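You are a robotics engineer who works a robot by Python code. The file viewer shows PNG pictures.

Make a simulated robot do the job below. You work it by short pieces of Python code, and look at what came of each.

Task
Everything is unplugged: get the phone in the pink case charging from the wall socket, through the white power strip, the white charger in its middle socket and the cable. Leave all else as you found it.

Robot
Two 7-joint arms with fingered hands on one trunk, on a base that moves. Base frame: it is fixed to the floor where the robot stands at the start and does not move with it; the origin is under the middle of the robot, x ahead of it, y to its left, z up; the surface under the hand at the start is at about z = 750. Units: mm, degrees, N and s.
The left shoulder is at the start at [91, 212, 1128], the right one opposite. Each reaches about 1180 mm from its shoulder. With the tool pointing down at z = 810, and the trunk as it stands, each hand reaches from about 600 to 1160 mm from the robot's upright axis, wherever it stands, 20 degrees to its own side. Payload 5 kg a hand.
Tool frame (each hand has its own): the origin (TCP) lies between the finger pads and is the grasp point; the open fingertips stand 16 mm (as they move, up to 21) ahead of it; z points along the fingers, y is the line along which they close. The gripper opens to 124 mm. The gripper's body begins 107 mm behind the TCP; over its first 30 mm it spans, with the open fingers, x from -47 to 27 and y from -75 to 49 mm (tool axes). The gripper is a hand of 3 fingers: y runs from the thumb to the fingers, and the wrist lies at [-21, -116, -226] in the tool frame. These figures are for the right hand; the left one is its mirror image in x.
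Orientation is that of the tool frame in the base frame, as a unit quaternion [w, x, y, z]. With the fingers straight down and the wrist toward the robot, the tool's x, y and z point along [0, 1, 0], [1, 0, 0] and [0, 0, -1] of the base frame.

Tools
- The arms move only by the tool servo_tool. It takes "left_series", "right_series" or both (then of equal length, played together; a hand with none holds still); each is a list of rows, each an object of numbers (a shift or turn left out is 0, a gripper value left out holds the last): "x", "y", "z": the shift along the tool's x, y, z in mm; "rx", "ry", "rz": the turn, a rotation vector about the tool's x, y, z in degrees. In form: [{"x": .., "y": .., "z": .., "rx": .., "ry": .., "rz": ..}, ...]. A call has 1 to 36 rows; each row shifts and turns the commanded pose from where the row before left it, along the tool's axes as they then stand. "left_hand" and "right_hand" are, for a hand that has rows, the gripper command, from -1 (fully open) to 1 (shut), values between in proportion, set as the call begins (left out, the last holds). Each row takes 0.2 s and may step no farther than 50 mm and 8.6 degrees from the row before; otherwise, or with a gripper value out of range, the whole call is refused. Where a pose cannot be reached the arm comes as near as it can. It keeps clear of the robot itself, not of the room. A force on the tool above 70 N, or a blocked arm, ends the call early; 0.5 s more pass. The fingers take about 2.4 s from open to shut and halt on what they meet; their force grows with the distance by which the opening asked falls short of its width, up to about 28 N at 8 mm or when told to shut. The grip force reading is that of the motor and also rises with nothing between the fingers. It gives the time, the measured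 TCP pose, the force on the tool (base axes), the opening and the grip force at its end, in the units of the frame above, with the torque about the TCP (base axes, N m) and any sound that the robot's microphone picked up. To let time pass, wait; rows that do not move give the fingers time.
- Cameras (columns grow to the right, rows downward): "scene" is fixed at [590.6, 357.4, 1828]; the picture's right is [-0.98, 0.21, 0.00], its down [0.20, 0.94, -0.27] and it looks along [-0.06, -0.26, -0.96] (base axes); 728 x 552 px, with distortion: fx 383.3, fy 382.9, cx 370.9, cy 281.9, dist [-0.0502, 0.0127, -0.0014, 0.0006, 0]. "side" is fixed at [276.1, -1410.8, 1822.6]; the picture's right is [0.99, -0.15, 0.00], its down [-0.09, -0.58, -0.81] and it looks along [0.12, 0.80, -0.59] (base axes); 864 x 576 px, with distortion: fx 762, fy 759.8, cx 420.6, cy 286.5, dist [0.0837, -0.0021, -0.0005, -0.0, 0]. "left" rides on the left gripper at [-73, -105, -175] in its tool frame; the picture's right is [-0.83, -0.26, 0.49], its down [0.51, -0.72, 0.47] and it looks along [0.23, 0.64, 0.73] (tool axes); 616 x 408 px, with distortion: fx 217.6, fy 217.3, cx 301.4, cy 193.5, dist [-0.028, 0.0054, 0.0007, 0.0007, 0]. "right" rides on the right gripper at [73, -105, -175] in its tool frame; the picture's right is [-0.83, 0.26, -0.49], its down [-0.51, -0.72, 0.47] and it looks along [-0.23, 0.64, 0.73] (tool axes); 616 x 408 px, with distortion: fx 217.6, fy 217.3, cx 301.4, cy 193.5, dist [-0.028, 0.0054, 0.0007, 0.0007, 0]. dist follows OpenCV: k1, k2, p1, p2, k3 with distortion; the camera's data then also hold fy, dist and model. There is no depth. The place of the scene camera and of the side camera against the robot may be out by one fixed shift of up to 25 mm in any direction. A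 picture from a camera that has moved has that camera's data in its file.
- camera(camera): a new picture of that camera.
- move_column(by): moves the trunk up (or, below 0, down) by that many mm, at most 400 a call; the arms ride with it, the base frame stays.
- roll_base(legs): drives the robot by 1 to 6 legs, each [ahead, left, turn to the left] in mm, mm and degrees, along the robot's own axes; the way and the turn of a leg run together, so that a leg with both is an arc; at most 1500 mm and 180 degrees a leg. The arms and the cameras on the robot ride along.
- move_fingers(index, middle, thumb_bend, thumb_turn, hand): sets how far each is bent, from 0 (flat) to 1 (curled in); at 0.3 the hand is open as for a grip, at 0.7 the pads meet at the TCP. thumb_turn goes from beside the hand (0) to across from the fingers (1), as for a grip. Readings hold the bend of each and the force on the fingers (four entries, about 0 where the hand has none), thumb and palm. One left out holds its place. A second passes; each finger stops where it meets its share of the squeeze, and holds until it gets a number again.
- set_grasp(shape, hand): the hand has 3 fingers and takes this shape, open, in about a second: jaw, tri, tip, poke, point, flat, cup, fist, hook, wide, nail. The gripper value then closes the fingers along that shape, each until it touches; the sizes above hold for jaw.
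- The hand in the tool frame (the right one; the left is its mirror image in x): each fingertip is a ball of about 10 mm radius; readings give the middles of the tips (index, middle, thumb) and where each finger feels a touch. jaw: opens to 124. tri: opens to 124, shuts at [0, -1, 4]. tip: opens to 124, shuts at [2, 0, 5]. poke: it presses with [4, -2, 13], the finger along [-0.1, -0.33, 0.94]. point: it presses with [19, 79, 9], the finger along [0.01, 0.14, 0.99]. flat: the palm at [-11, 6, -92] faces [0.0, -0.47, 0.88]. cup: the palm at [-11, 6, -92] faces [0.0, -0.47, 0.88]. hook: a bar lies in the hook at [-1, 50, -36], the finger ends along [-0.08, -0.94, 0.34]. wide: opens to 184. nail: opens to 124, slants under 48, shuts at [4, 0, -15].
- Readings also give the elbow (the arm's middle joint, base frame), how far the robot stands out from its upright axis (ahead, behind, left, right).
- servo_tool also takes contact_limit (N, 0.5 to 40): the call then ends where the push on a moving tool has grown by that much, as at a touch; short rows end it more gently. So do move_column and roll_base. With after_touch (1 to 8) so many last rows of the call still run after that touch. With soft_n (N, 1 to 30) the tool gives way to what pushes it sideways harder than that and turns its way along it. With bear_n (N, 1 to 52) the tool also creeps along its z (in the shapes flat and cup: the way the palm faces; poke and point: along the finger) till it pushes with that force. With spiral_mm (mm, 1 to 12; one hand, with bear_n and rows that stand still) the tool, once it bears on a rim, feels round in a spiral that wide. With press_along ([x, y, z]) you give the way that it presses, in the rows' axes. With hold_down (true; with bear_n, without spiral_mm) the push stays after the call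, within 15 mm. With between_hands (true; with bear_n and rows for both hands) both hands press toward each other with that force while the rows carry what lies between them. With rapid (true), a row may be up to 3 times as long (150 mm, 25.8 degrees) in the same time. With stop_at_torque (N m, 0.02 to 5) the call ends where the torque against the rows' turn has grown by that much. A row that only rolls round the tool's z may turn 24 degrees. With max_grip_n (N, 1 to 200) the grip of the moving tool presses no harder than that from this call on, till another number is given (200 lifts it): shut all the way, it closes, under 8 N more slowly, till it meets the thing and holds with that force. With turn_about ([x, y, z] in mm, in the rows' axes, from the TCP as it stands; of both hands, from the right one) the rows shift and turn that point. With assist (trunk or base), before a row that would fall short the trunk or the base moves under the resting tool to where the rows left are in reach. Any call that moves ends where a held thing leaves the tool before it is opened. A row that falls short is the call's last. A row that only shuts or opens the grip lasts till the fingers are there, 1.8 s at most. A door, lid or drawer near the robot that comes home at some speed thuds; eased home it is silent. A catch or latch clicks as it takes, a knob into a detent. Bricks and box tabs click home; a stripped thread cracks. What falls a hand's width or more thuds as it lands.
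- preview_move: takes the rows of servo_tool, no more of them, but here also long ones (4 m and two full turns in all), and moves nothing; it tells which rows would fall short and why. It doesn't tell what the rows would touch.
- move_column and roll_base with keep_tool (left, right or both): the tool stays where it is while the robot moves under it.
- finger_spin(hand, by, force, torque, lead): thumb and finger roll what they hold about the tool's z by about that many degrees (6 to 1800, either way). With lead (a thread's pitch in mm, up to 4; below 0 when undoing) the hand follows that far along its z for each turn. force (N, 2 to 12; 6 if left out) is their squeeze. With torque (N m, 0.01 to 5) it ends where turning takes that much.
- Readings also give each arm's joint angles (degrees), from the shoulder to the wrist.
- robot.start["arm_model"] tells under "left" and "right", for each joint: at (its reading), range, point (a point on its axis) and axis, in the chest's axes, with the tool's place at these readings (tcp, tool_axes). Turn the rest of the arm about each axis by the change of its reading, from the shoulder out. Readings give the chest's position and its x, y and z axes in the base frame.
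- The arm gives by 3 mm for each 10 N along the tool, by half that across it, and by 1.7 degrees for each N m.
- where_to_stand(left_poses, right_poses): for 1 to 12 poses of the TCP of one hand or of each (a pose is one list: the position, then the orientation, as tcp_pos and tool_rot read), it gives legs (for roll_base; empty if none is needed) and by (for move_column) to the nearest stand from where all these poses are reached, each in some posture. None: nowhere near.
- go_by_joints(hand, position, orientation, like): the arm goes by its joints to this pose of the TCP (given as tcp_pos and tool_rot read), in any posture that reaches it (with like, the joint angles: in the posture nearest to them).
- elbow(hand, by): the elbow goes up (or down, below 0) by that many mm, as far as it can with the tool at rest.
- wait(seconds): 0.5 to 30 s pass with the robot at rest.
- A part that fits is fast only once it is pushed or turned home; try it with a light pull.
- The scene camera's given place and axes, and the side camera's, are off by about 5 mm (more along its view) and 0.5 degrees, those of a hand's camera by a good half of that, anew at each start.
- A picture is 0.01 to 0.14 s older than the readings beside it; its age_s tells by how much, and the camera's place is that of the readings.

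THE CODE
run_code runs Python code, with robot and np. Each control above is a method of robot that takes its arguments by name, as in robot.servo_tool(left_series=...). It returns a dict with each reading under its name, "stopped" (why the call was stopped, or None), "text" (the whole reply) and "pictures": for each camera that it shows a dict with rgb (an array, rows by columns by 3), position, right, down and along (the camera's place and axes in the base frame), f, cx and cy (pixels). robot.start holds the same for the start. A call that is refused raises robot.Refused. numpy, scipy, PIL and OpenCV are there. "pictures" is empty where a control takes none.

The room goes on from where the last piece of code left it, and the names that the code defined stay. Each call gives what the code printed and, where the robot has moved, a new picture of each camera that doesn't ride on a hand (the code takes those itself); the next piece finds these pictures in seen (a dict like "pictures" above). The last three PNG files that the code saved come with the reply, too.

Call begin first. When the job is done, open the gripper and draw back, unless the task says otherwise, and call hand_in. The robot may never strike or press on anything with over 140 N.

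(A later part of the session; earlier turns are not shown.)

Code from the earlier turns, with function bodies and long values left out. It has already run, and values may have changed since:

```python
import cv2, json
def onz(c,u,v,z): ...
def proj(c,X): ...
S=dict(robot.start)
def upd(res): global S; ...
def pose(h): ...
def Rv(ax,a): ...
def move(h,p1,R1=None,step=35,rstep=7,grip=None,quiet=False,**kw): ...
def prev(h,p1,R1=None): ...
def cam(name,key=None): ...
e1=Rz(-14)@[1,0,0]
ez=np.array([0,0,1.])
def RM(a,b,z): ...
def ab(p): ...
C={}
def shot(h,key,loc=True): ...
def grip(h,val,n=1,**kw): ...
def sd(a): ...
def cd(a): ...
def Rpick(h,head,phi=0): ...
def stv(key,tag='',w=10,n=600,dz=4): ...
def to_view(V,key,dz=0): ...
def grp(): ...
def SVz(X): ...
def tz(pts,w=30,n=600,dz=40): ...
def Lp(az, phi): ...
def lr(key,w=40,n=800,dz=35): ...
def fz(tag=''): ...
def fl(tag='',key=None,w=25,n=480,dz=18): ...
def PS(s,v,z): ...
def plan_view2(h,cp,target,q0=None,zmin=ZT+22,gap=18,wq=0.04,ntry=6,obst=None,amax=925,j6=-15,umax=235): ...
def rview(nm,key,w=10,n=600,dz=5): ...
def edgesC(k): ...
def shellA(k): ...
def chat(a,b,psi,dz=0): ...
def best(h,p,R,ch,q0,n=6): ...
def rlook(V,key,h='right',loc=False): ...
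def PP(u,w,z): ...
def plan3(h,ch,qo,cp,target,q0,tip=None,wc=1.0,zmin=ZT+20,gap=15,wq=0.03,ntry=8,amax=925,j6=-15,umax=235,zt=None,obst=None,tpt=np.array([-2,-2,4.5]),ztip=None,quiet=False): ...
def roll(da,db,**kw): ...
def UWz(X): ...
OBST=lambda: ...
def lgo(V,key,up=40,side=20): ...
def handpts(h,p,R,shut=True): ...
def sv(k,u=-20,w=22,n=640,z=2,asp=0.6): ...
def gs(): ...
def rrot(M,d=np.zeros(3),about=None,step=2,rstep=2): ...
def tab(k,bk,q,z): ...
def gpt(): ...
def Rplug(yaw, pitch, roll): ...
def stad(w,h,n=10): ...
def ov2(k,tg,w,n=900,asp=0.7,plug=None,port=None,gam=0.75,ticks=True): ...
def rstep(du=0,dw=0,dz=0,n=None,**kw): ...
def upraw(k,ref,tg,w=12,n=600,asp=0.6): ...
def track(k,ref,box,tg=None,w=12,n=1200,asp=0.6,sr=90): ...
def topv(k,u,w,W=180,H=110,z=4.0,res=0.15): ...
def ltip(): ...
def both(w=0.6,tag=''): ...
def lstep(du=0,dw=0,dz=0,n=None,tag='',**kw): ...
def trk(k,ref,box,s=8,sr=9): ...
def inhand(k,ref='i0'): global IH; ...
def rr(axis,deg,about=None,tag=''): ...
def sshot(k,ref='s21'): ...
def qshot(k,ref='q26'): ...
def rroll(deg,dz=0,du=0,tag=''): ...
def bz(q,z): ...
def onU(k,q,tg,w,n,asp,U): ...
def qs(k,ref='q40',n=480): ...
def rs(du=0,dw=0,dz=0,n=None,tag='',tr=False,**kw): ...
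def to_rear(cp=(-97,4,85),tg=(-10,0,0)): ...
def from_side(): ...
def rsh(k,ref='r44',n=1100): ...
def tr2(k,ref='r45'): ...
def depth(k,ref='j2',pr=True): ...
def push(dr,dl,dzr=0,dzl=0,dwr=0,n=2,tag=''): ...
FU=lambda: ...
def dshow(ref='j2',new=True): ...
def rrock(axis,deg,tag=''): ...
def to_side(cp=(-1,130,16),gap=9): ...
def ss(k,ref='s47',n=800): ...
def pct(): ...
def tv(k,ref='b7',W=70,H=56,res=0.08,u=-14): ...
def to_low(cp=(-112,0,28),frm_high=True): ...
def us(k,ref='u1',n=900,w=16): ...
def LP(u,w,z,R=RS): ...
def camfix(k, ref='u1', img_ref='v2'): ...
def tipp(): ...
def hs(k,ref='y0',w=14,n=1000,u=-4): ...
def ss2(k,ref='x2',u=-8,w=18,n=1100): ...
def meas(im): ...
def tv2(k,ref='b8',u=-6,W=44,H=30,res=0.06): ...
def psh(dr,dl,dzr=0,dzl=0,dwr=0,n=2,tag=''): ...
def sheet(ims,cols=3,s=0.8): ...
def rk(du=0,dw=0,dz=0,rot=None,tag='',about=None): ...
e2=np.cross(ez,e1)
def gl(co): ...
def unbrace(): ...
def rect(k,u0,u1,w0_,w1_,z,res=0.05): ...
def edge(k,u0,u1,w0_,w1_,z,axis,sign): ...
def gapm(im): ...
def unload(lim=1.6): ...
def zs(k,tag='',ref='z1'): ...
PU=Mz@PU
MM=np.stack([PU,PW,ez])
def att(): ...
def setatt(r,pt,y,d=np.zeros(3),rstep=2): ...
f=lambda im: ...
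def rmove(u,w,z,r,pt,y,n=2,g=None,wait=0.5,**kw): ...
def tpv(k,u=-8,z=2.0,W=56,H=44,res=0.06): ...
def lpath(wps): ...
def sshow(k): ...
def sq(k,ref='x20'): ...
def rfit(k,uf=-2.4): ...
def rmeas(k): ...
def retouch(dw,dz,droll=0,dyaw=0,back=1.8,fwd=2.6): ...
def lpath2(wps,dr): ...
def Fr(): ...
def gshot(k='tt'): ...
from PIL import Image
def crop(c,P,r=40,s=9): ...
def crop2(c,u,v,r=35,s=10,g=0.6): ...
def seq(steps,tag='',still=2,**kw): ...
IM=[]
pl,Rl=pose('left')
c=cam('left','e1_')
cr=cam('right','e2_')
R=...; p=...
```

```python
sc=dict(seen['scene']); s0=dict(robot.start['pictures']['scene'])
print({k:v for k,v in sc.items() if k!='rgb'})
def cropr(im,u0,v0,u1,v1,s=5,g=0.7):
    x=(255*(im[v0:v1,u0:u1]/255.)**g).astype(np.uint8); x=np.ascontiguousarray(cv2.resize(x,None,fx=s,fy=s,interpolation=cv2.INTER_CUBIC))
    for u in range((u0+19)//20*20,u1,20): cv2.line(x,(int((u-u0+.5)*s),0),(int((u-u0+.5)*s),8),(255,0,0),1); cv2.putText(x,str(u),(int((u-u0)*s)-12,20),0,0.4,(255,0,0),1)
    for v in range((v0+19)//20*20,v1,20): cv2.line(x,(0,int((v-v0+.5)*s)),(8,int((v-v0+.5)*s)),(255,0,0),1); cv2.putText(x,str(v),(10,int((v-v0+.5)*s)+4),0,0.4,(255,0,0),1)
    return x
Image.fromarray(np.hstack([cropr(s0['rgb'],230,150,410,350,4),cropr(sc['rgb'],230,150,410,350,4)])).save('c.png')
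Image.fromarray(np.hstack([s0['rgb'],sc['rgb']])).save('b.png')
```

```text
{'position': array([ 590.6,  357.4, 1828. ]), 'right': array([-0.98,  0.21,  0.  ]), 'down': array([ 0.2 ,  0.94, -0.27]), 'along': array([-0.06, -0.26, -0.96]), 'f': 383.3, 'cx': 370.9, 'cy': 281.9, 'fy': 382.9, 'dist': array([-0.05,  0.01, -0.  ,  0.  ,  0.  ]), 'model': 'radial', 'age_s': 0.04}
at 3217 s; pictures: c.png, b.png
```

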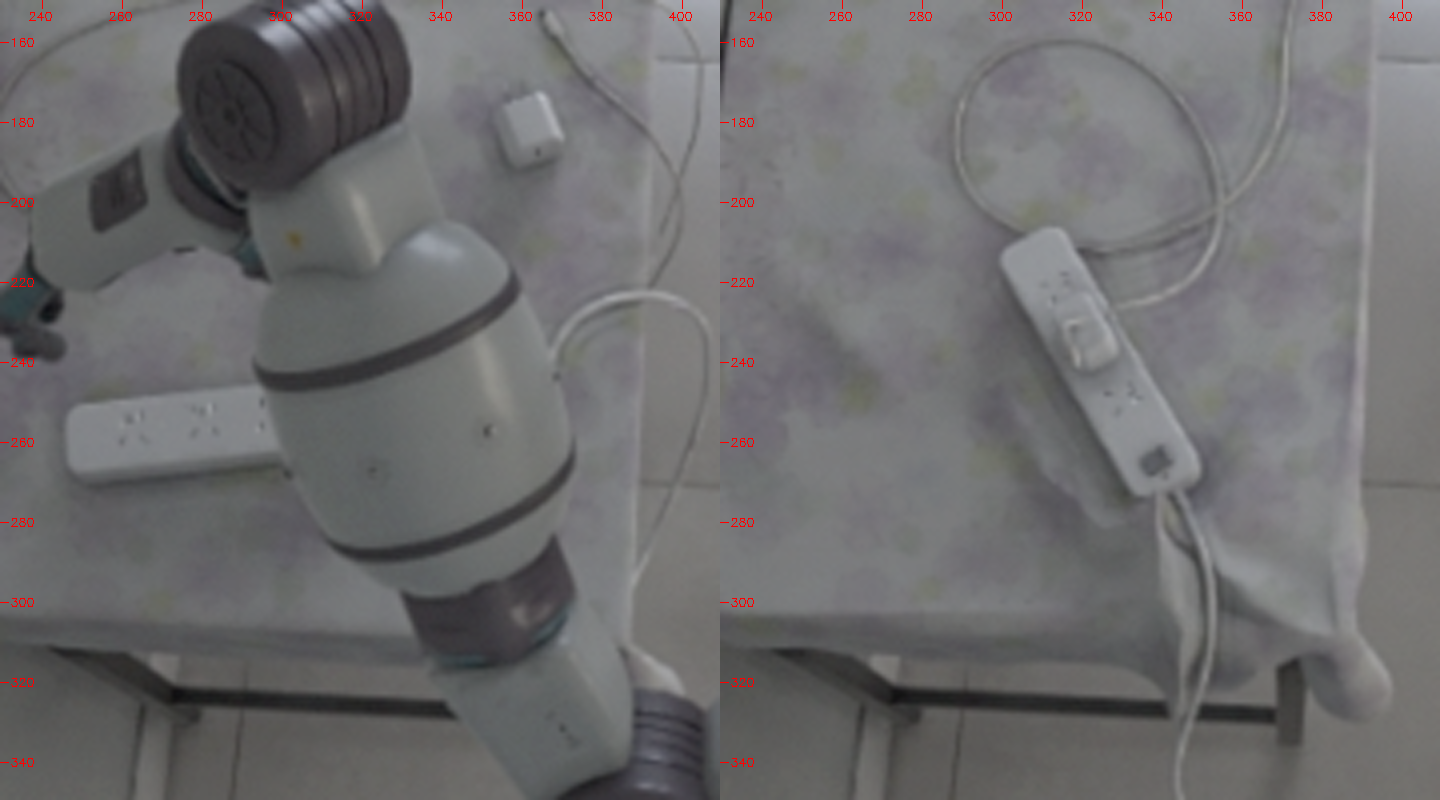

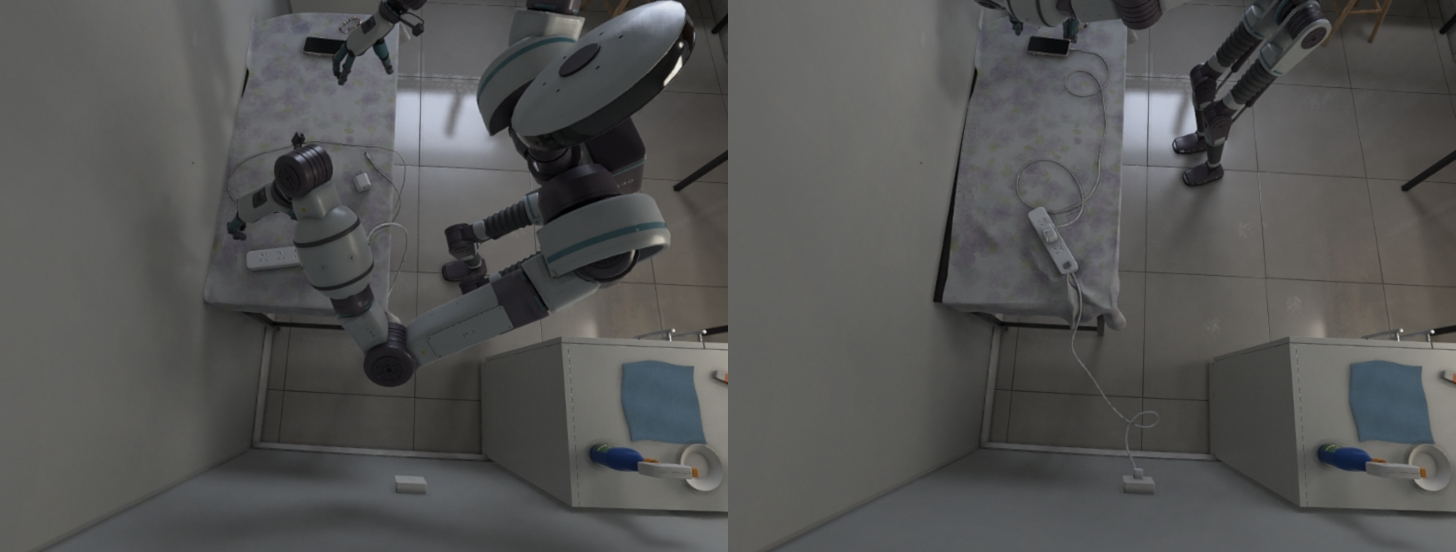

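```python
SC=dict(seen['scene'],dist=np.array([-0.0502,0.0127,-0.0014,0.0006,0]))
for nm,(u,v) in dict(far=(307.5,210),near=(341,270.5),rocker=(338.5,264.5),far0=(246.5,259.5)).items(): print(nm,ab(onz(SC,u,v,779.5)).round(1))
pl,Rl=pose('left'); lpath2([(pl+130*ez-40*e1,Rl,35,5)],140*ez)
print(S['stands out'],S['left_elbow'],S['right_elbow'])
roll(0,660)
```

```text
far [692.5 -16.4 779.5]
near [582.  170.3 779.5]
rocker [590.1 152.5 779.5]
far0 [858.1 145.4 779.5]
rows 4 L [132.9  -7.7 191.2] [0.4 0.1 0. ] R [-19.   -3.2 196.3] [1.1 0.2 0.3] None
[884.0, 260.0, 366.0, 661.0] [308.0, -414.0, 1220.9] [124.3, -1266.9, 1163.5]
base [-52.9, -51.7, 0.1] None R [585.  -5. 945.] [0.06, 0.29, -0.07] []
at 3228 s; pictures: scene, side
```

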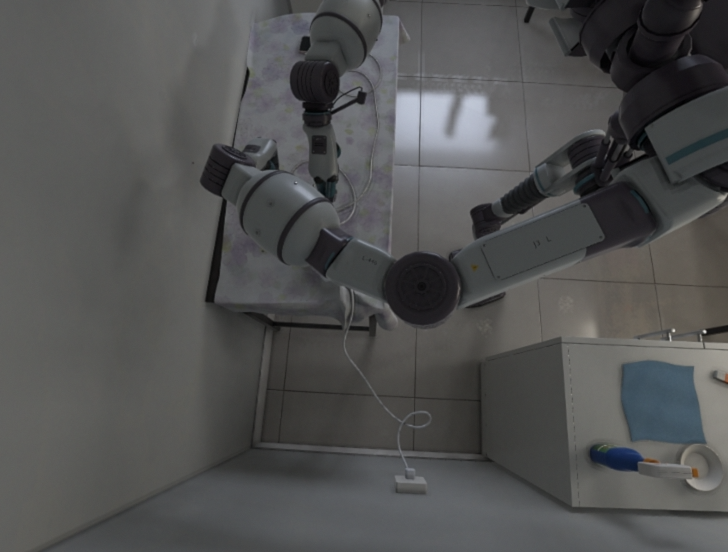

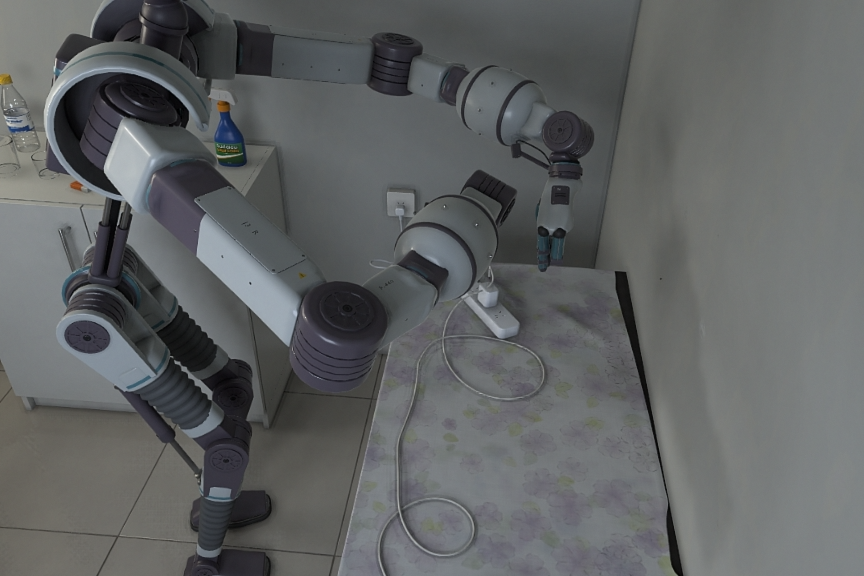

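```python
RL0=Rpick('left',0)
move('left',RM(700,270,930),RL0,step=35,quiet=True); print(S['stopped'],ab(pose('left')[0]).round(),S['left_joint angles'],S['left_elbow'])
a=shot('left','z1',loc=False); b=shot('right','z2',loc=False)
Image.fromarray(np.hstack([a['rgb'],b['rgb']])).save('b.png')
Image.fromarray(np.hstack([crop(a,RM(590,170,780),70,5),crop(b,RM(600,130,780),70,5)])).save('c.png')
```

```text
None [699. 270. 929.] [95.3, 34.6, -83.5, 65.8, 116.5, -74.6, -80.0] [401.3, 396.6, 1208.6]
at 3233 s; pictures: scene, side, b.png, c.png
```

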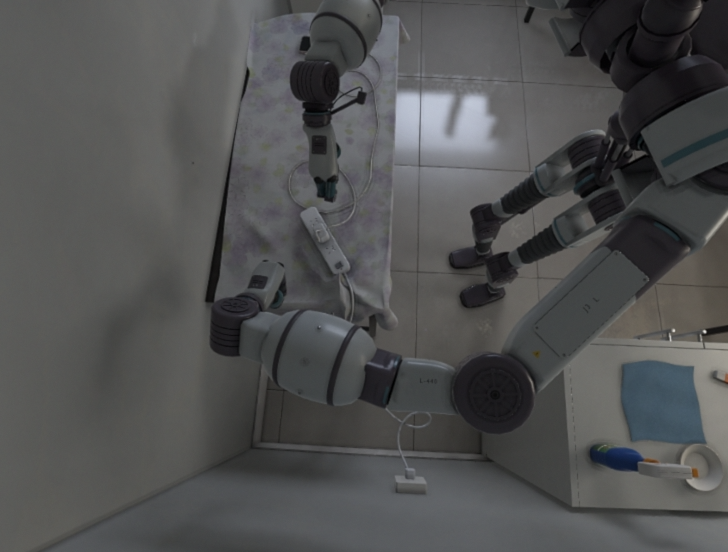

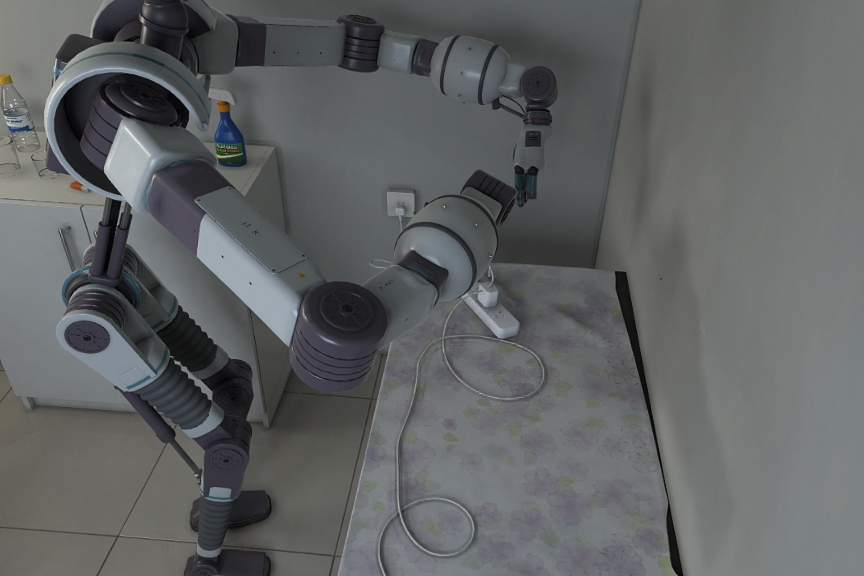

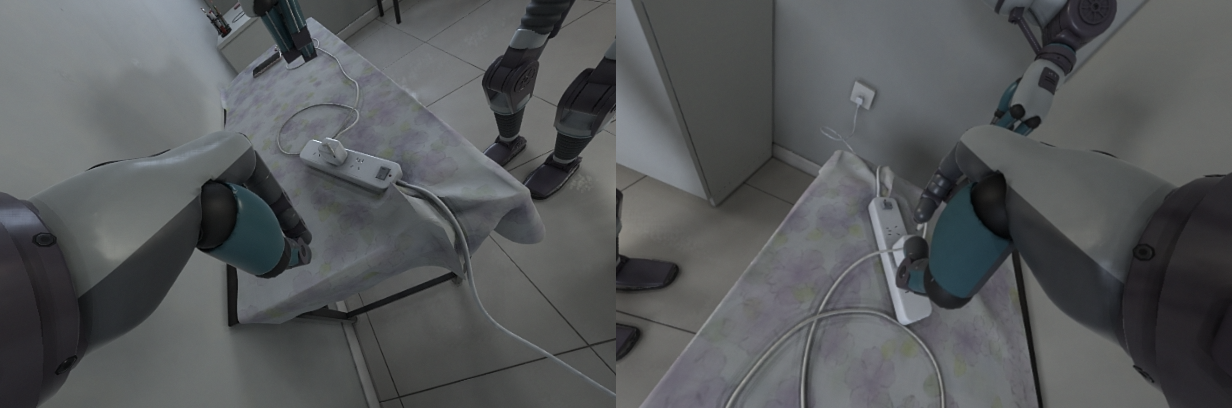

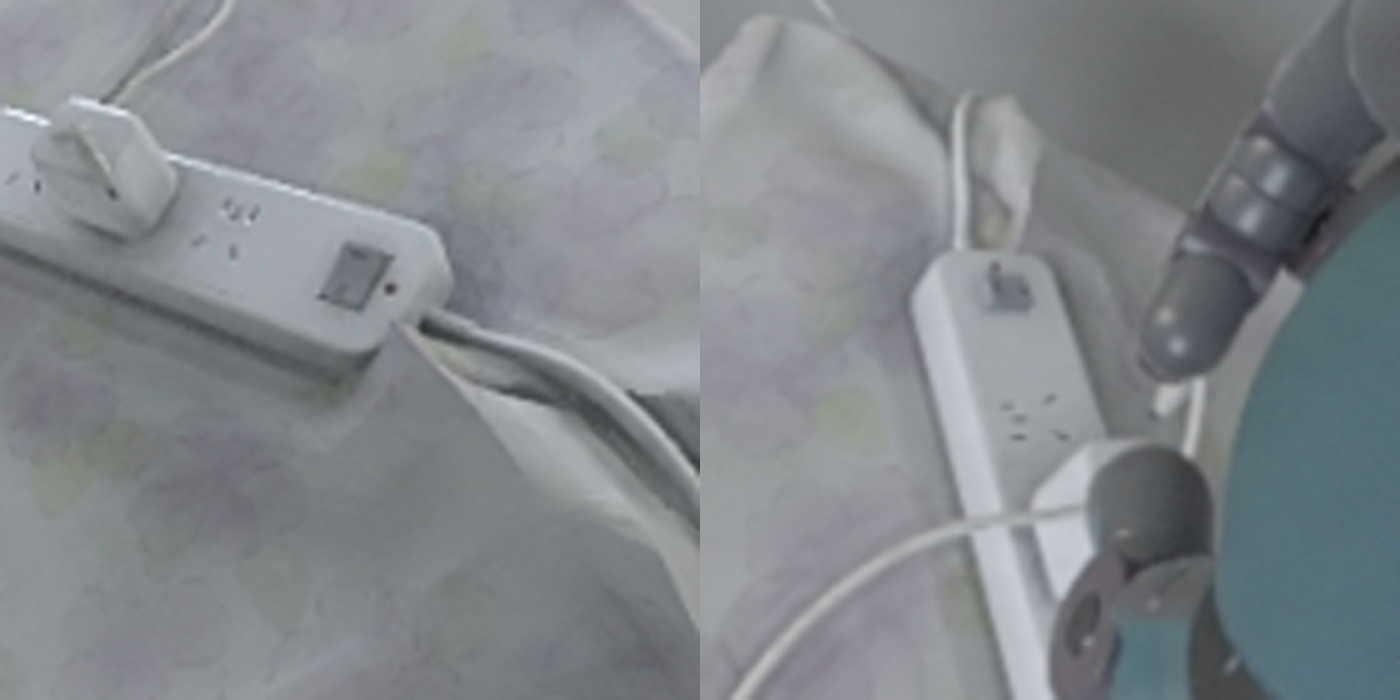

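```python
def uncrop(c,P,r,s,x,y):
    u,v=proj(c,P); return int(round(u))-r+(x+.5)/s-.5,int(round(v))-r+(y+.5)/s-.5
Pq=RM(590,170,780)
for nm,(x,y) in dict(c1=(345,242),c2=(395,255),c3=(365,310),c4=(318,297),I=(357,256),O=(343,290),led=(390,288)).items():
    print(nm,ab(onz(C['z1'],*uncrop(C['z1'],Pq,70,5,x,y),781.5)).round(1))
Pq=RM(600,130,780)
for nm,(x,y) in dict(c1=(282,276),c2=(328,272),c3=(333,310),c4=(284,313),led=(293,268)).items():
    print('R',nm,ab(onz(C['z2'],*uncrop(C['z2'],Pq,70,5,x,y),781.5)).round(1))
def rtop(c,a0,b0,W=120,H=120,z=779.55,res=0.2,g=0.7,rot=0):
    n,m=int(H/res),int(W/res); xs=(np.arange(m)-m/2)*res; ys=(n/2-np.arange(n))*res; X,Y=np.meshgrid(xs,ys)
    # picture up = room a (turned by rot), picture left = room b
    A=a0+Y*cd(rot)+X*sd(rot); B=b0+Y*sd(rot)-X*cd(rot)
    P=A.reshape(-1,1)*e1+B.reshape(-1,1)*e2+z*ez; uv=proj(c,P).reshape(n,m,2).astype(np.float32)
    im=cv2.remap(c['rgb'],uv[...,0],uv[...,1],cv2.INTER_CUBIC); im=np.ascontiguousarray((255*(im/255.)**g).astype(np.uint8))
    for k in range(-int(W/20)*10,int(W/2)+1,10):
        x=int(m/2+k/res); cv2.line(im,(x,0),(x,8),(255,0,0),1); cv2.putText(im,str(-k),(x-10,20),0,0.35,(255,0,0),1)
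    for k in range(-int(H/20)*10,int(H/2)+1,10):
        y=int(n/2-k/res); cv2.line(im,(0,y),(8,y),(255,0,0),1); cv2.putText(im,str(k),(10,y+4),0,0.35,(255,0,0),1)
    cv2.drawMarker(im,(m//2,n//2),(255,255,0),cv2.MARKER_CROSS,10,1); return im
Image.fromarray(np.hstack([rtop(C['z1'],630,80,200,260,res=0.35),rtop(C['z2'],630,80,200,260,res=0.35)])).save('c.png')
upd(robot.set_grasp(shape='poke',hand='left')); upd(robot.wait(seconds=0.6)); print(S['left_fingertips'],S['left_bend'])
```

```text
c1 [571.7 130.8 781.5]
c2 [561.4 146.  781.5]
c3 [579.7 159.5 781.5]
c4 [589.7 145.6 781.5]
I [571.4 138.6 781.5]
O [581.7 148.1 781.5]
led [569.1 156.7 781.5]
R c1 [565.3 148.3 781.5]
R c2 [582.1 159.9 781.5]
R c3 [588.7 143.3 781.5]
R c4 [570.9 132.3 781.5]
R led [568.3 154.3 781.5]
[[-3.4, 1.8, 3.7], [13.4, -3.0, -55.6], [-9.4, -5.0, -47.8]] [0.7, 0.93, 1.0, 0.99]
at 3237 s; pictures: scene, side, c.png
```

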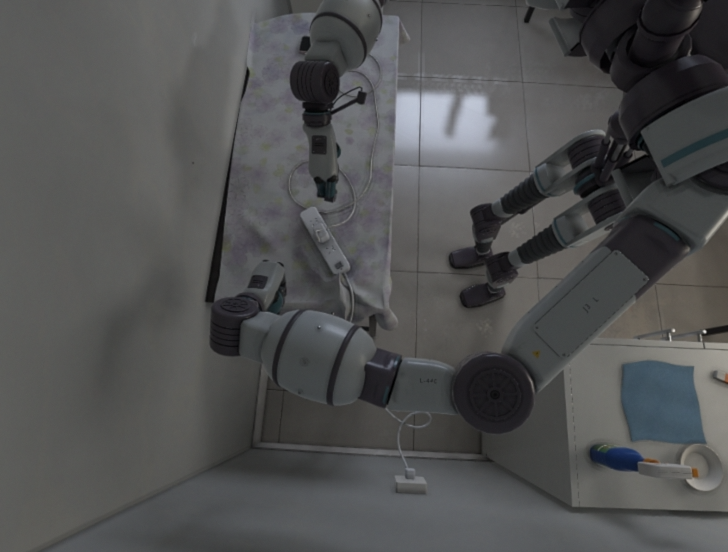

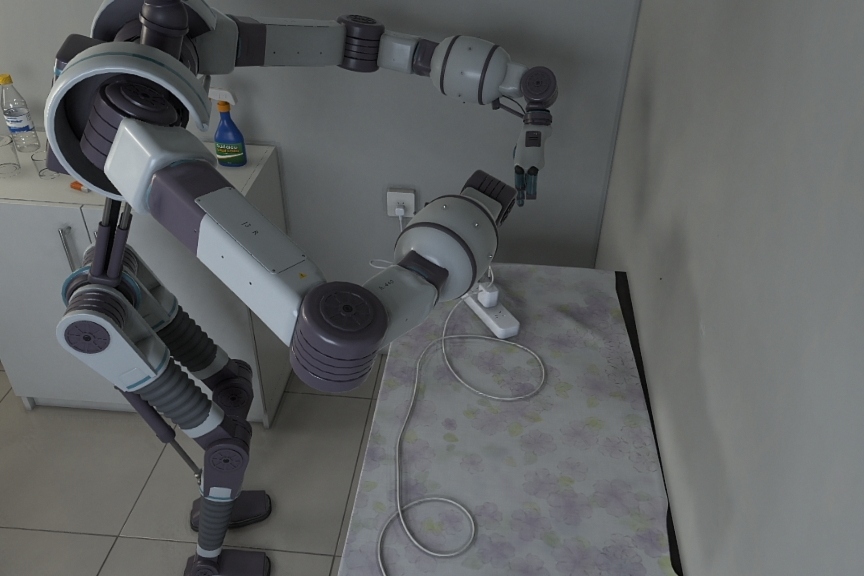

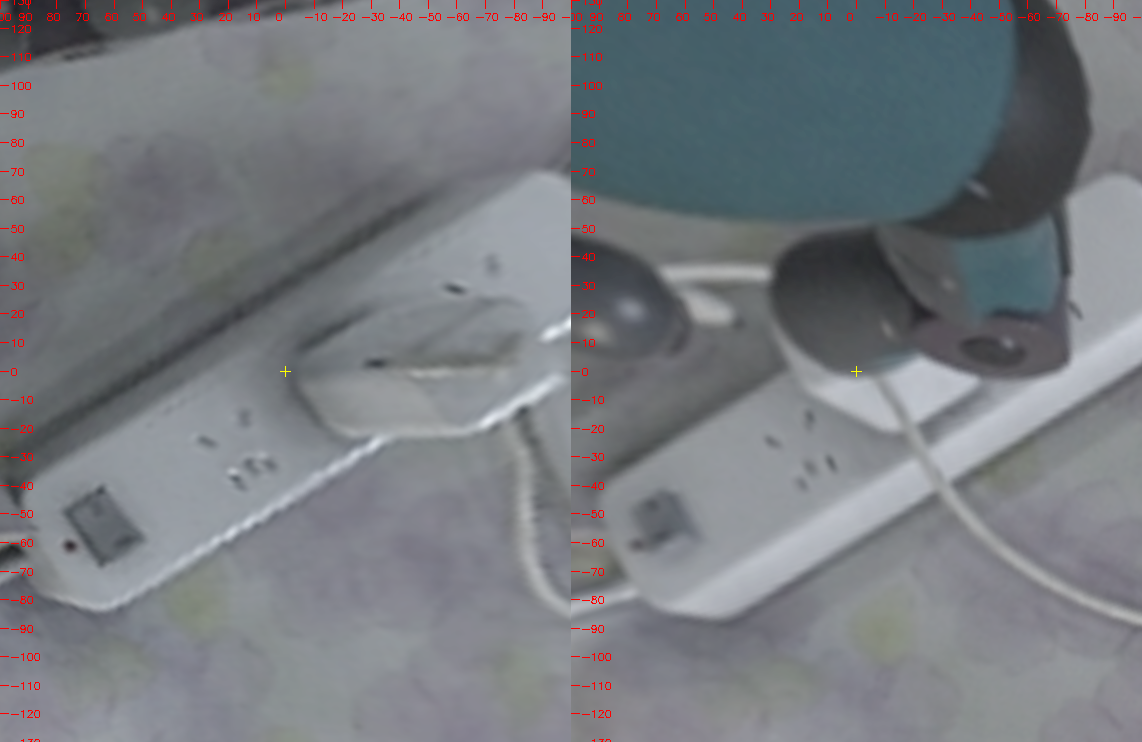

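```python
fdir=np.array([0.1,-0.33,0.94]); fdir/=np.linalg.norm(fdir); v=RL0@fdir; ax=np.cross(v,-ez); ang=np.degrees(np.arcsin(np.linalg.norm(ax)))
RPK=Rv(ax/np.linalg.norm(ax),ang)@RL0; print((RPK@fdir).round(3))
BALL=np.array(S['left_fingertips'][0],float)
def lball():
    p,R=pose('left'); return p+R@np.array(S['left_fingertips'][0],float)
pk=lambda z,da=0,db=0: RM(570.2+da,141.5+db,z)-RPK@BALL
r=prev('left',pk(815),RPK)
```

```text
[-0. -0. -1.]
every row is in reach
left fingertips at the last pose, as now bent (base frame): [[587.0, 0.0, 815.0], [615.0, 19.0, 867.0], [593.0, 23.0, 862.0]]
at 3237 s; pictures: scene, side
```

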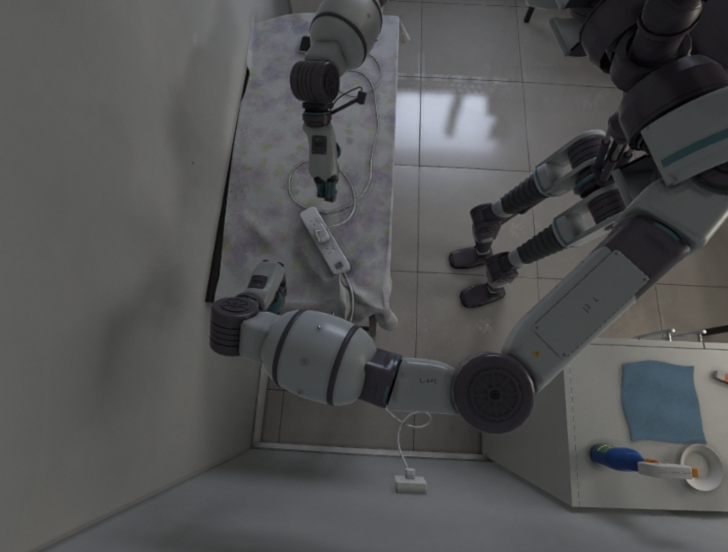

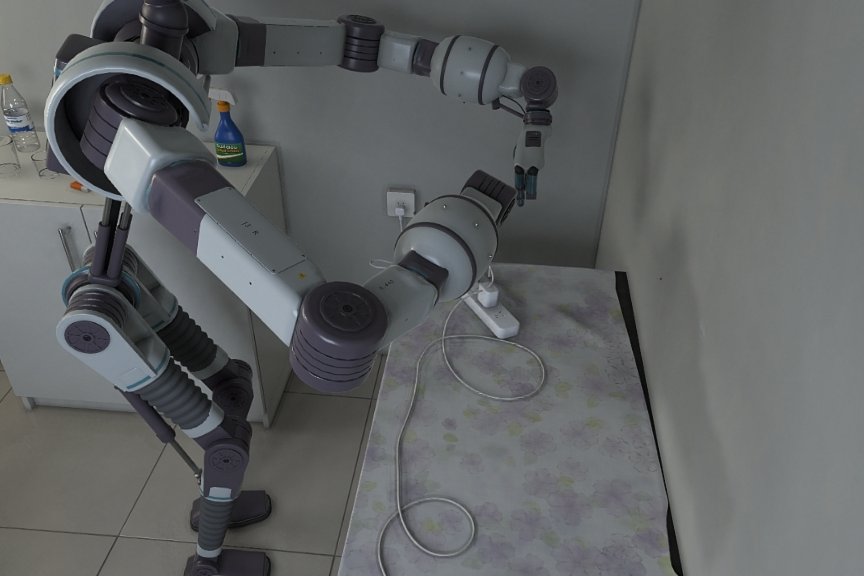

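```python
move('left',pk(870),RPK,step=35,quiet=True); move('left',pk(812),RPK,step=15,quiet=True); print(S['stopped'],ab(lball()).round(1),S['left_ft_force'])
a=shot('left','z3',loc=False); b=shot('right','z4',loc=False)
def mark(c,P,r,s,pts):
    im=np.ascontiguousarray(crop(c,P,r,s)); u0,v0=np.round(proj(c,P))
    for Q,col in pts:
        u,v=proj(c,Q); cv2.drawMarker(im,(int((u-u0+r+.5)*s),int((v-v0+r+.5)*s)),col,cv2.MARKER_CROSS,12,1)
    return im
B=lball(); pts=[(B,(255,255,0)),(np.r_[B[:2],783],(255,0,0))]
Image.fromarray(np.hstack([mark(a,RM(575,143,790),40,9,pts),mark(b,RM(575,143,790),30,12,pts)])).save('c.png')
```

```text
None [571.7 143.  811.3] [-0.8, -0.6, 0.6]
at 3240 s; pictures: scene, side, c.png
```

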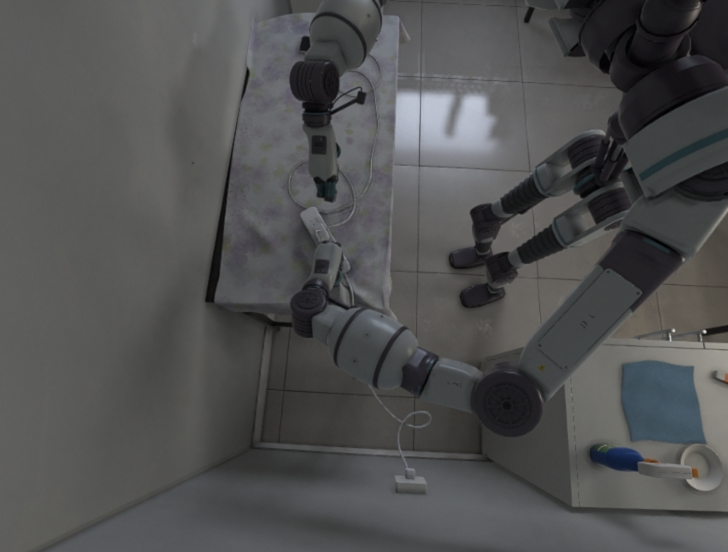

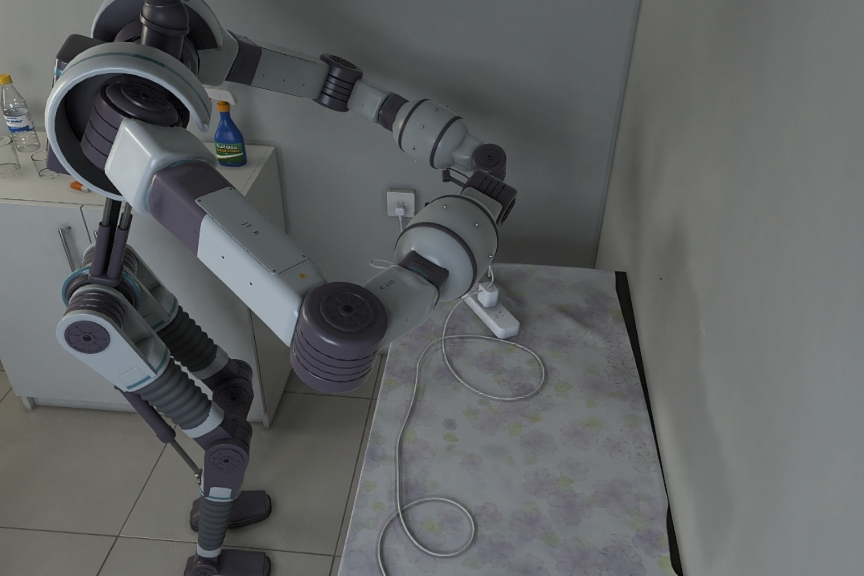

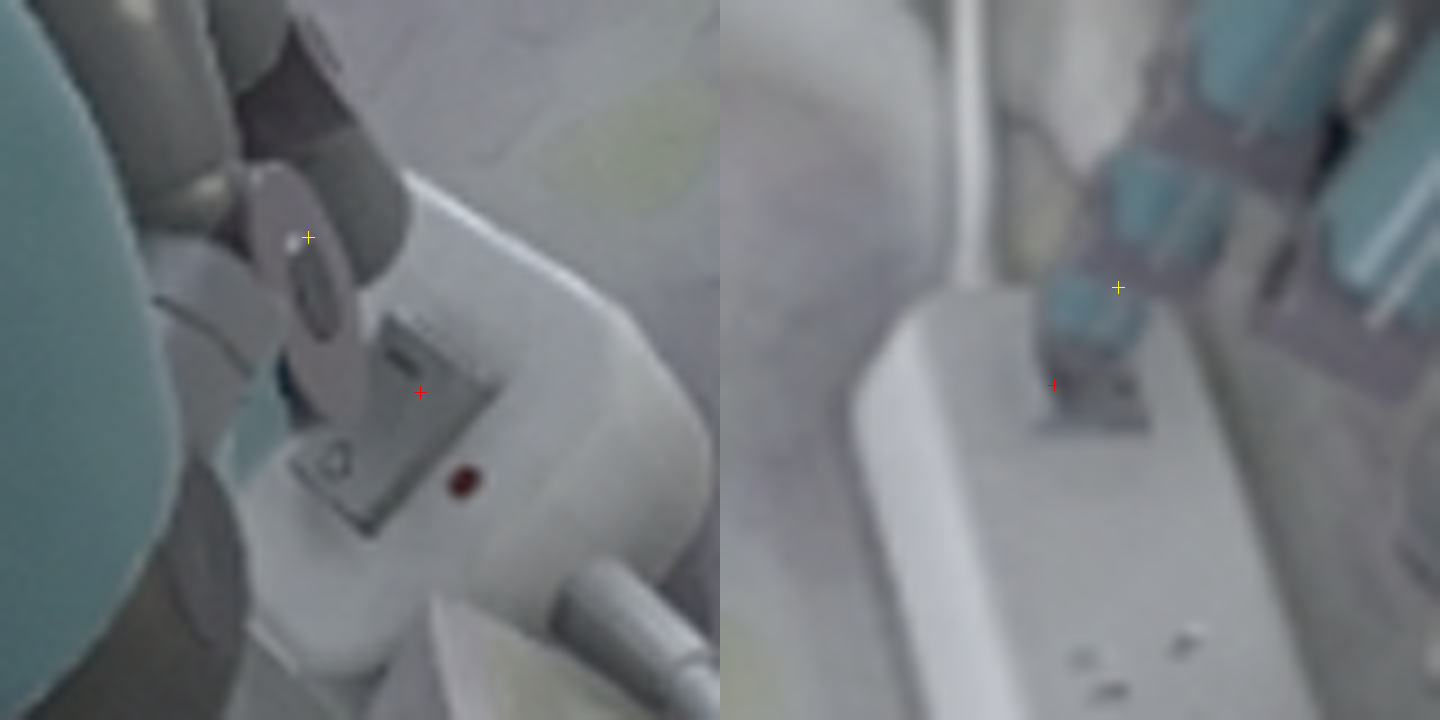

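```python
Pq=RM(575,143,790); pts={}
for nm,(x,y,z) in dict(I=(400,362,782.5),O=(337,461,781),c1=(385,318,783),c2=(497,385,783),c3=(370,536,780),c4=(290,462,780),led=(464,482,779.8)).items():
    pts[nm]=ab(onz(C['z3'],*uncrop(C['z3'],Pq,40,9,x,y),z)); print(nm,pts[nm].round(1))
T=pts['I']*0.5+0.5*((pts['c1']+pts['c2'])/2*0.8+0.2*(pts['c3']+pts['c4'])/2); print('T',T.round(1))
d=RM(T[0],T[1],799)-lball(); p,R=pose('left'); move('left',p+d,R,step=5,quiet=True); print(ab(lball()).round(1))
d=RM(T[0],T[1],786)-lball(); p,R=pose('left'); r=move('left',p+d,R,step=1.5,quiet=True,contact_limit=6)
print(r['text'][:1500])
print(ab(lball()).round(1),S['left_ft_force'],S['left_fingertips'][0])
a=shot('left','z5',loc=False); b=shot('right','z6',loc=False)
Image.fromarray(np.hstack([crop(a,RM(575,143,785),40,9),crop(b,RM(575,143,790),30,12)])).save('c.png')
```

```text
I [573.6 137.  782.5]
O [583.7 145.8 781. ]
c1 [574.4 130.1 783. ]
c2 [562.6 146.5 783. ]
c3 [581.4 156.6 780. ]
c4 [590.  142.3 780. ]
led [569.6 154.5 779.8]
T [572.8 138.8 782.4]
[570.5 137.6 799. ]
clock: 3243.0
left_tcp_pos: [593.3, -1.9, 795.6]
left_tool_rot: [0.162, 0.977, -0.12, -0.075]
left_ft_force: [-0.7, 0.7, 2.8]
left_moment: [0.01, -0.01, 0.01]
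left_width: 0.0
left_gripper_force: 0.0
left_shape: poke
left_bend: [0.71, 0.93, 1.0, 1.0]
left_finger forces: [2.5, 0.0, 0.0, 0.1, 0.0, 0.0]
left_fingertips: [[-5.0, 1.9, 4.2], [13.4, -3.0, -55.6], [-8.8, -5.5, -49.2]]
left_touch: [[-3.1, -2.1, 10.8], -, -]
left_joint angles: [77.3, 37.3, -80.8, 77.3, 127.4, -63.0, -84.6]
left_elbow: [340.3, 418.6, 1099.4]
right_tcp_pos: [565.9, -146.0, 945.0]
right_tool_rot: [-0.029, 0.155, 0.986, 0.049]
right_ft_force: [0.2, 0.9, 0.2]
right_moment: [0.02, 0.0, -0.04]
right_width: 16.6
right_gripper_force: 0.1
right_shape: nail
right_bend: [0.73, 0.93, 0.5, 1.0]
right_finger forces: [0.0, 0.1, 0.1, 0.0, 0.1, 0.1]
right_fingertips: [[5.2, 18.4, -13.7], [-12.3, -3.9, -56.7], [2.5, -18.8, -16.7]]
right_joint angles: [80.0, 52.7, -71.5, 110.7, 90.0, -52.2, -22.1]
right_elbow: [280.0, -625.1, 1162.5]
left joints allow a turn about the tool's z of: [110.0, -50.0]
trunk travel left (down, up): [-498.0, 65.0]
robot x, y, heading: [-52.9, -51.7, 0.1]
stands out: [790.0, 260.0, 561.0, 660.0]
chest position: [-20.4, -55.3, 1318.0]
chest axes: [[0.9409, -0.0013, -0.3387], [0.0014, 1.0, 0.0], [0.3387, -0.0004, 0.9409]]
heard: click
stopped in row 8 (left hand): the force on the tool changed by as much as was asked; the commanded pose now lies on the row's line, as far along as the tool got
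[570.7 138.6 792.8] [-0.7, 0.7, 2.8] [-5.0, 1.9, 4.2]
at 3243 s; pictures: scene, side, c.png
```

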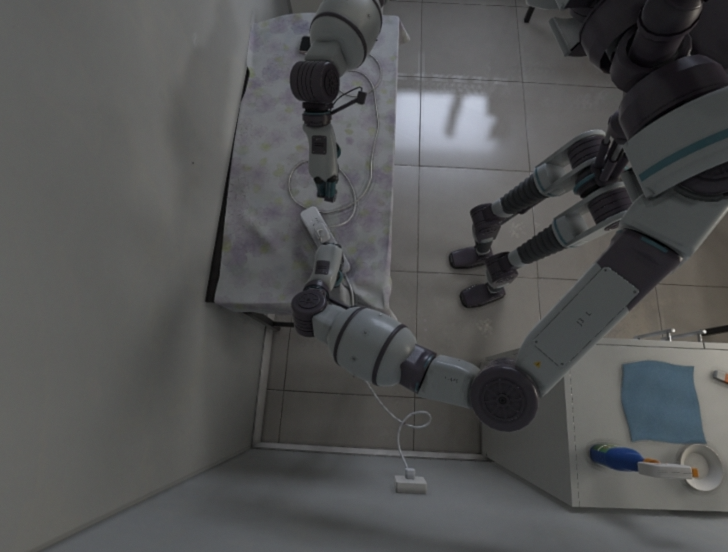

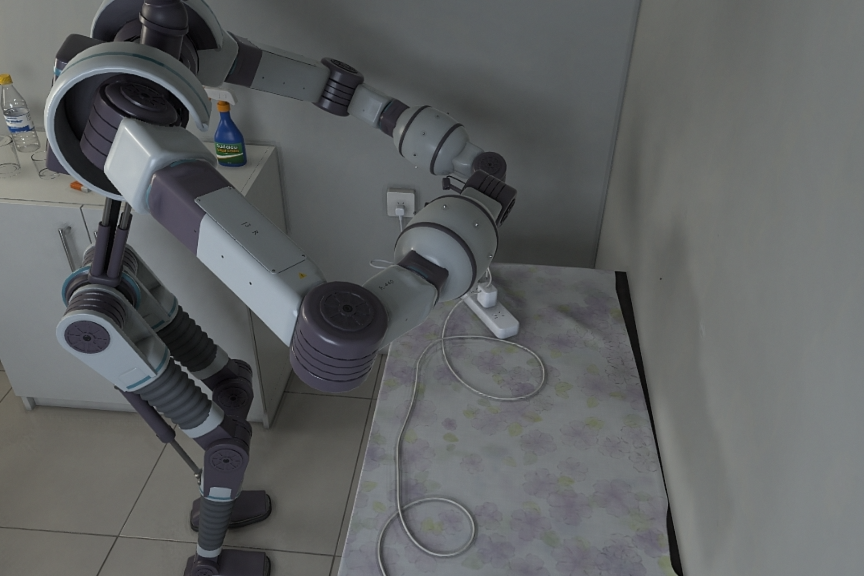

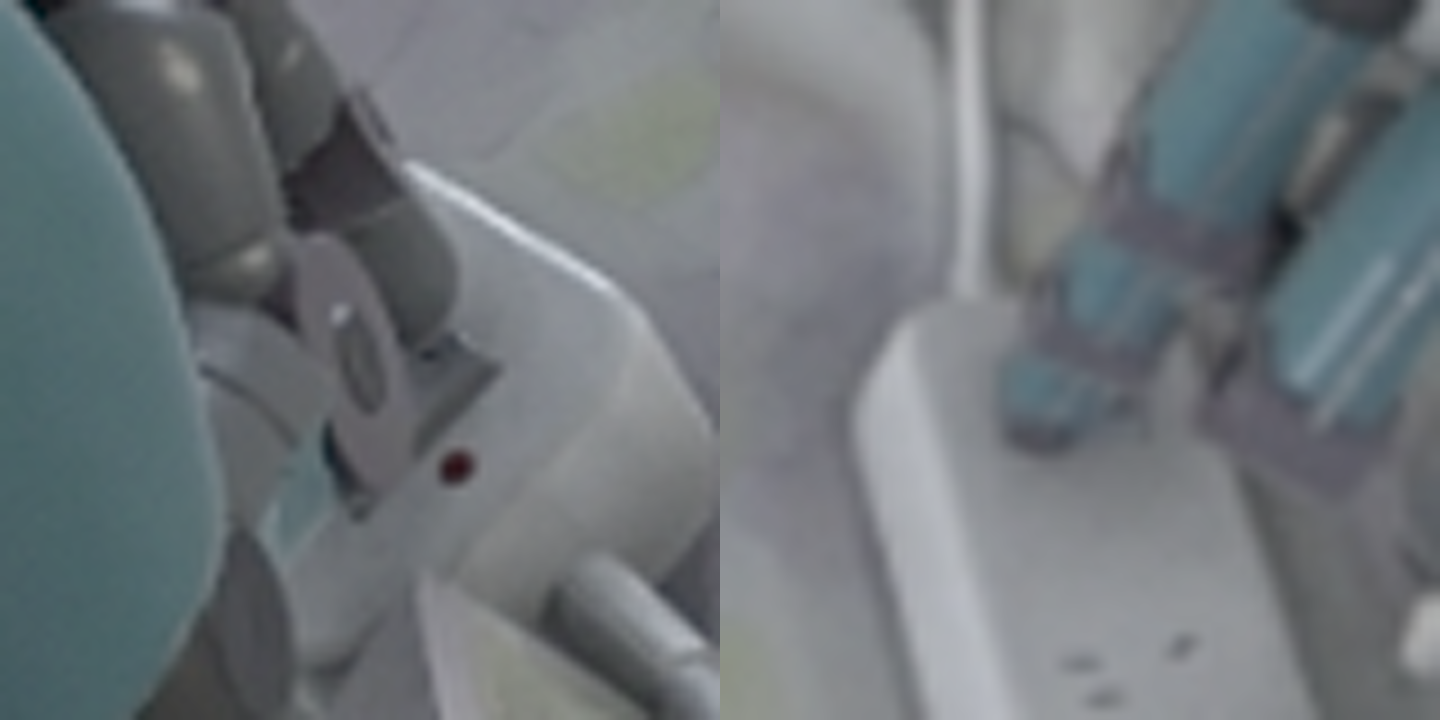

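```python
p,R=pose('left'); r=move('left',p+25*ez,R,step=8,quiet=True); print([l for l in r['text'].split('\n') if 'heard' in l])
p,R=pose('left'); r=move('left',p+10*ez+25*e1,R,step=12,quiet=True)
a=shot('left','z7',loc=False); b=shot('right','z8',loc=False); s=cam('scene','z9')
Image.fromarray(np.hstack([crop(a,RM(575,143,785),40,9),crop(b,RM(575,143,790),30,12)])).save('c.png')
Image.fromarray(np.hstack([a['rgb'],b['rgb']])).save('b.png')
```

```text
[]
at 3245 s; pictures: scene, side, c.png, b.png
```

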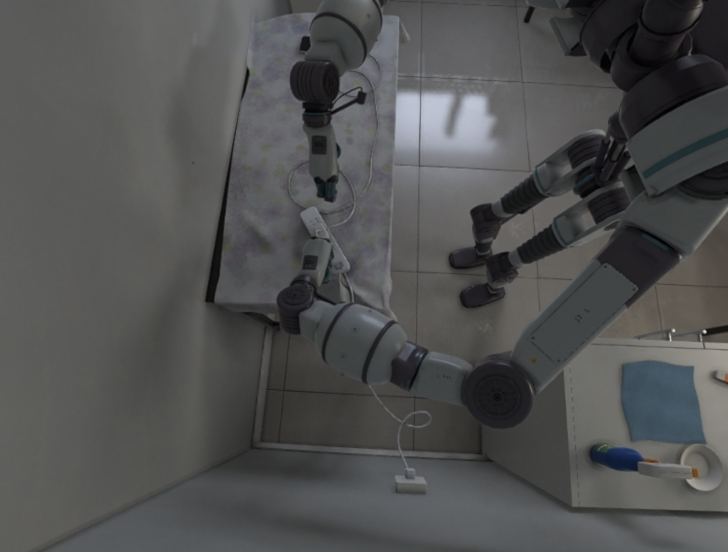

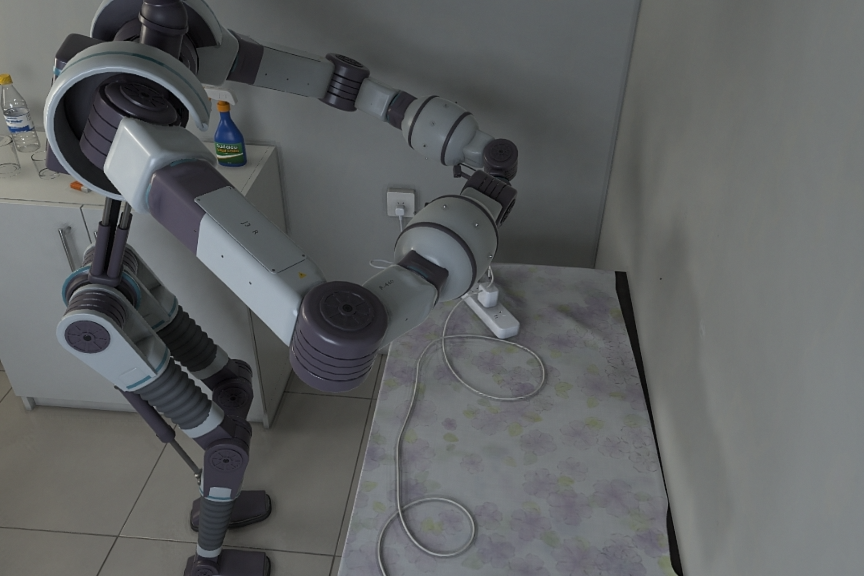

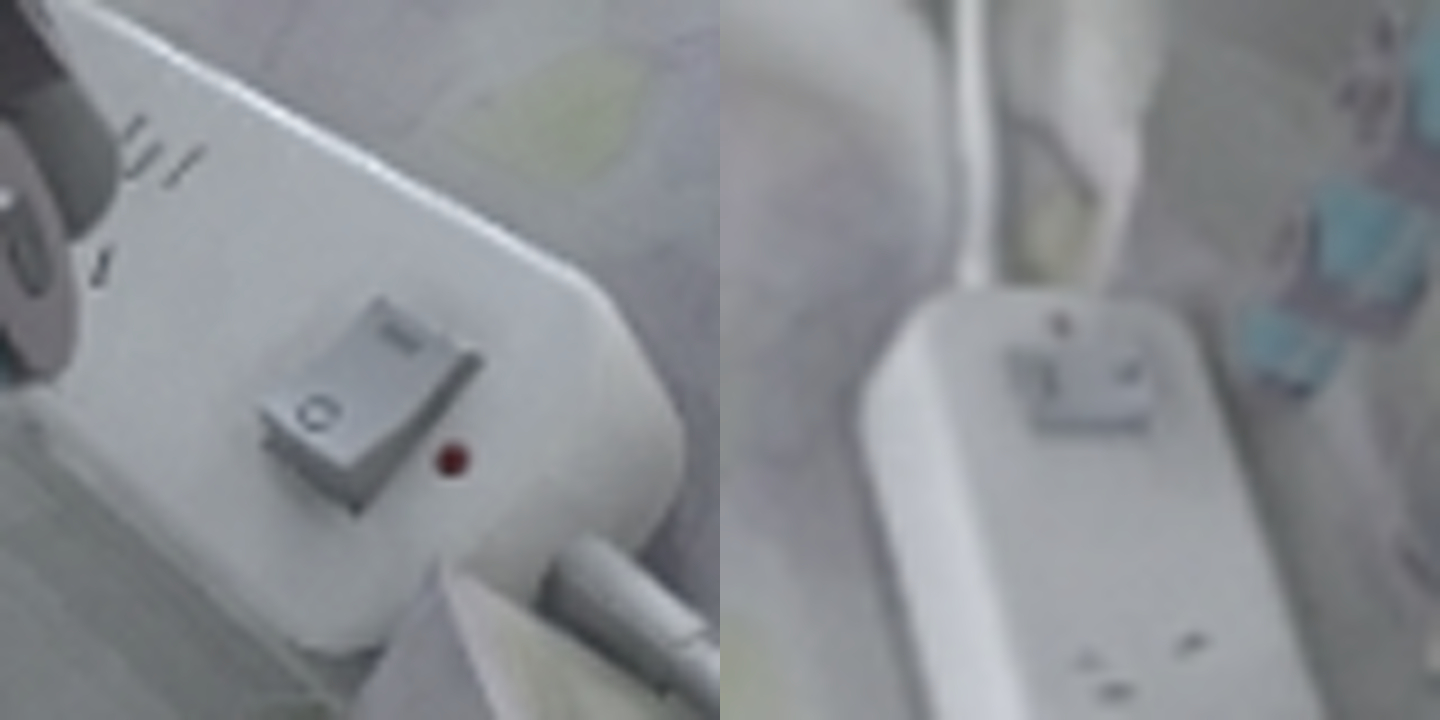

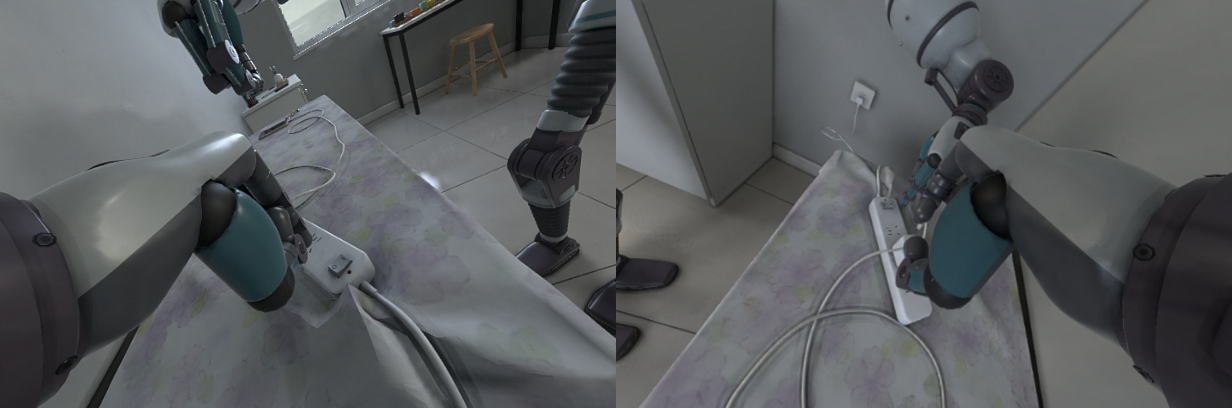

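```python
def ledval(c,P):
    u,v=np.round(proj(c,P)).astype(int); x=c['rgb'][v-6:v+7,u-6:u+7].astype(float); k=(x[...,0]-x[...,1]); i=np.unravel_index(k.argmax(),k.shape); return x[i], np.median(x.reshape(-1,3),0)
for k in ['z3','z5','z7']: print(k,ledval(C[k],RM(569.6,154.5,779.8)))
sd_=seen['side']['rgb']
Image.fromarray(np.hstack([cropr(sd_,370,175,440,245,10),crop2(C['z8'],245,97,35,10),crop2(C['z7'],275,128,35,10)])).save('c.png')
```

```text
z3 (array([21.,  7.,  9.]), array([79., 82., 87.]))
z5 (array([18.,  6.,  8.]), array([60., 63., 67.]))
z7 (array([32., 13., 15.]), array([ 93.,  98., 105.]))
at 3245 s; pictures: none, as the robot has not moved
```

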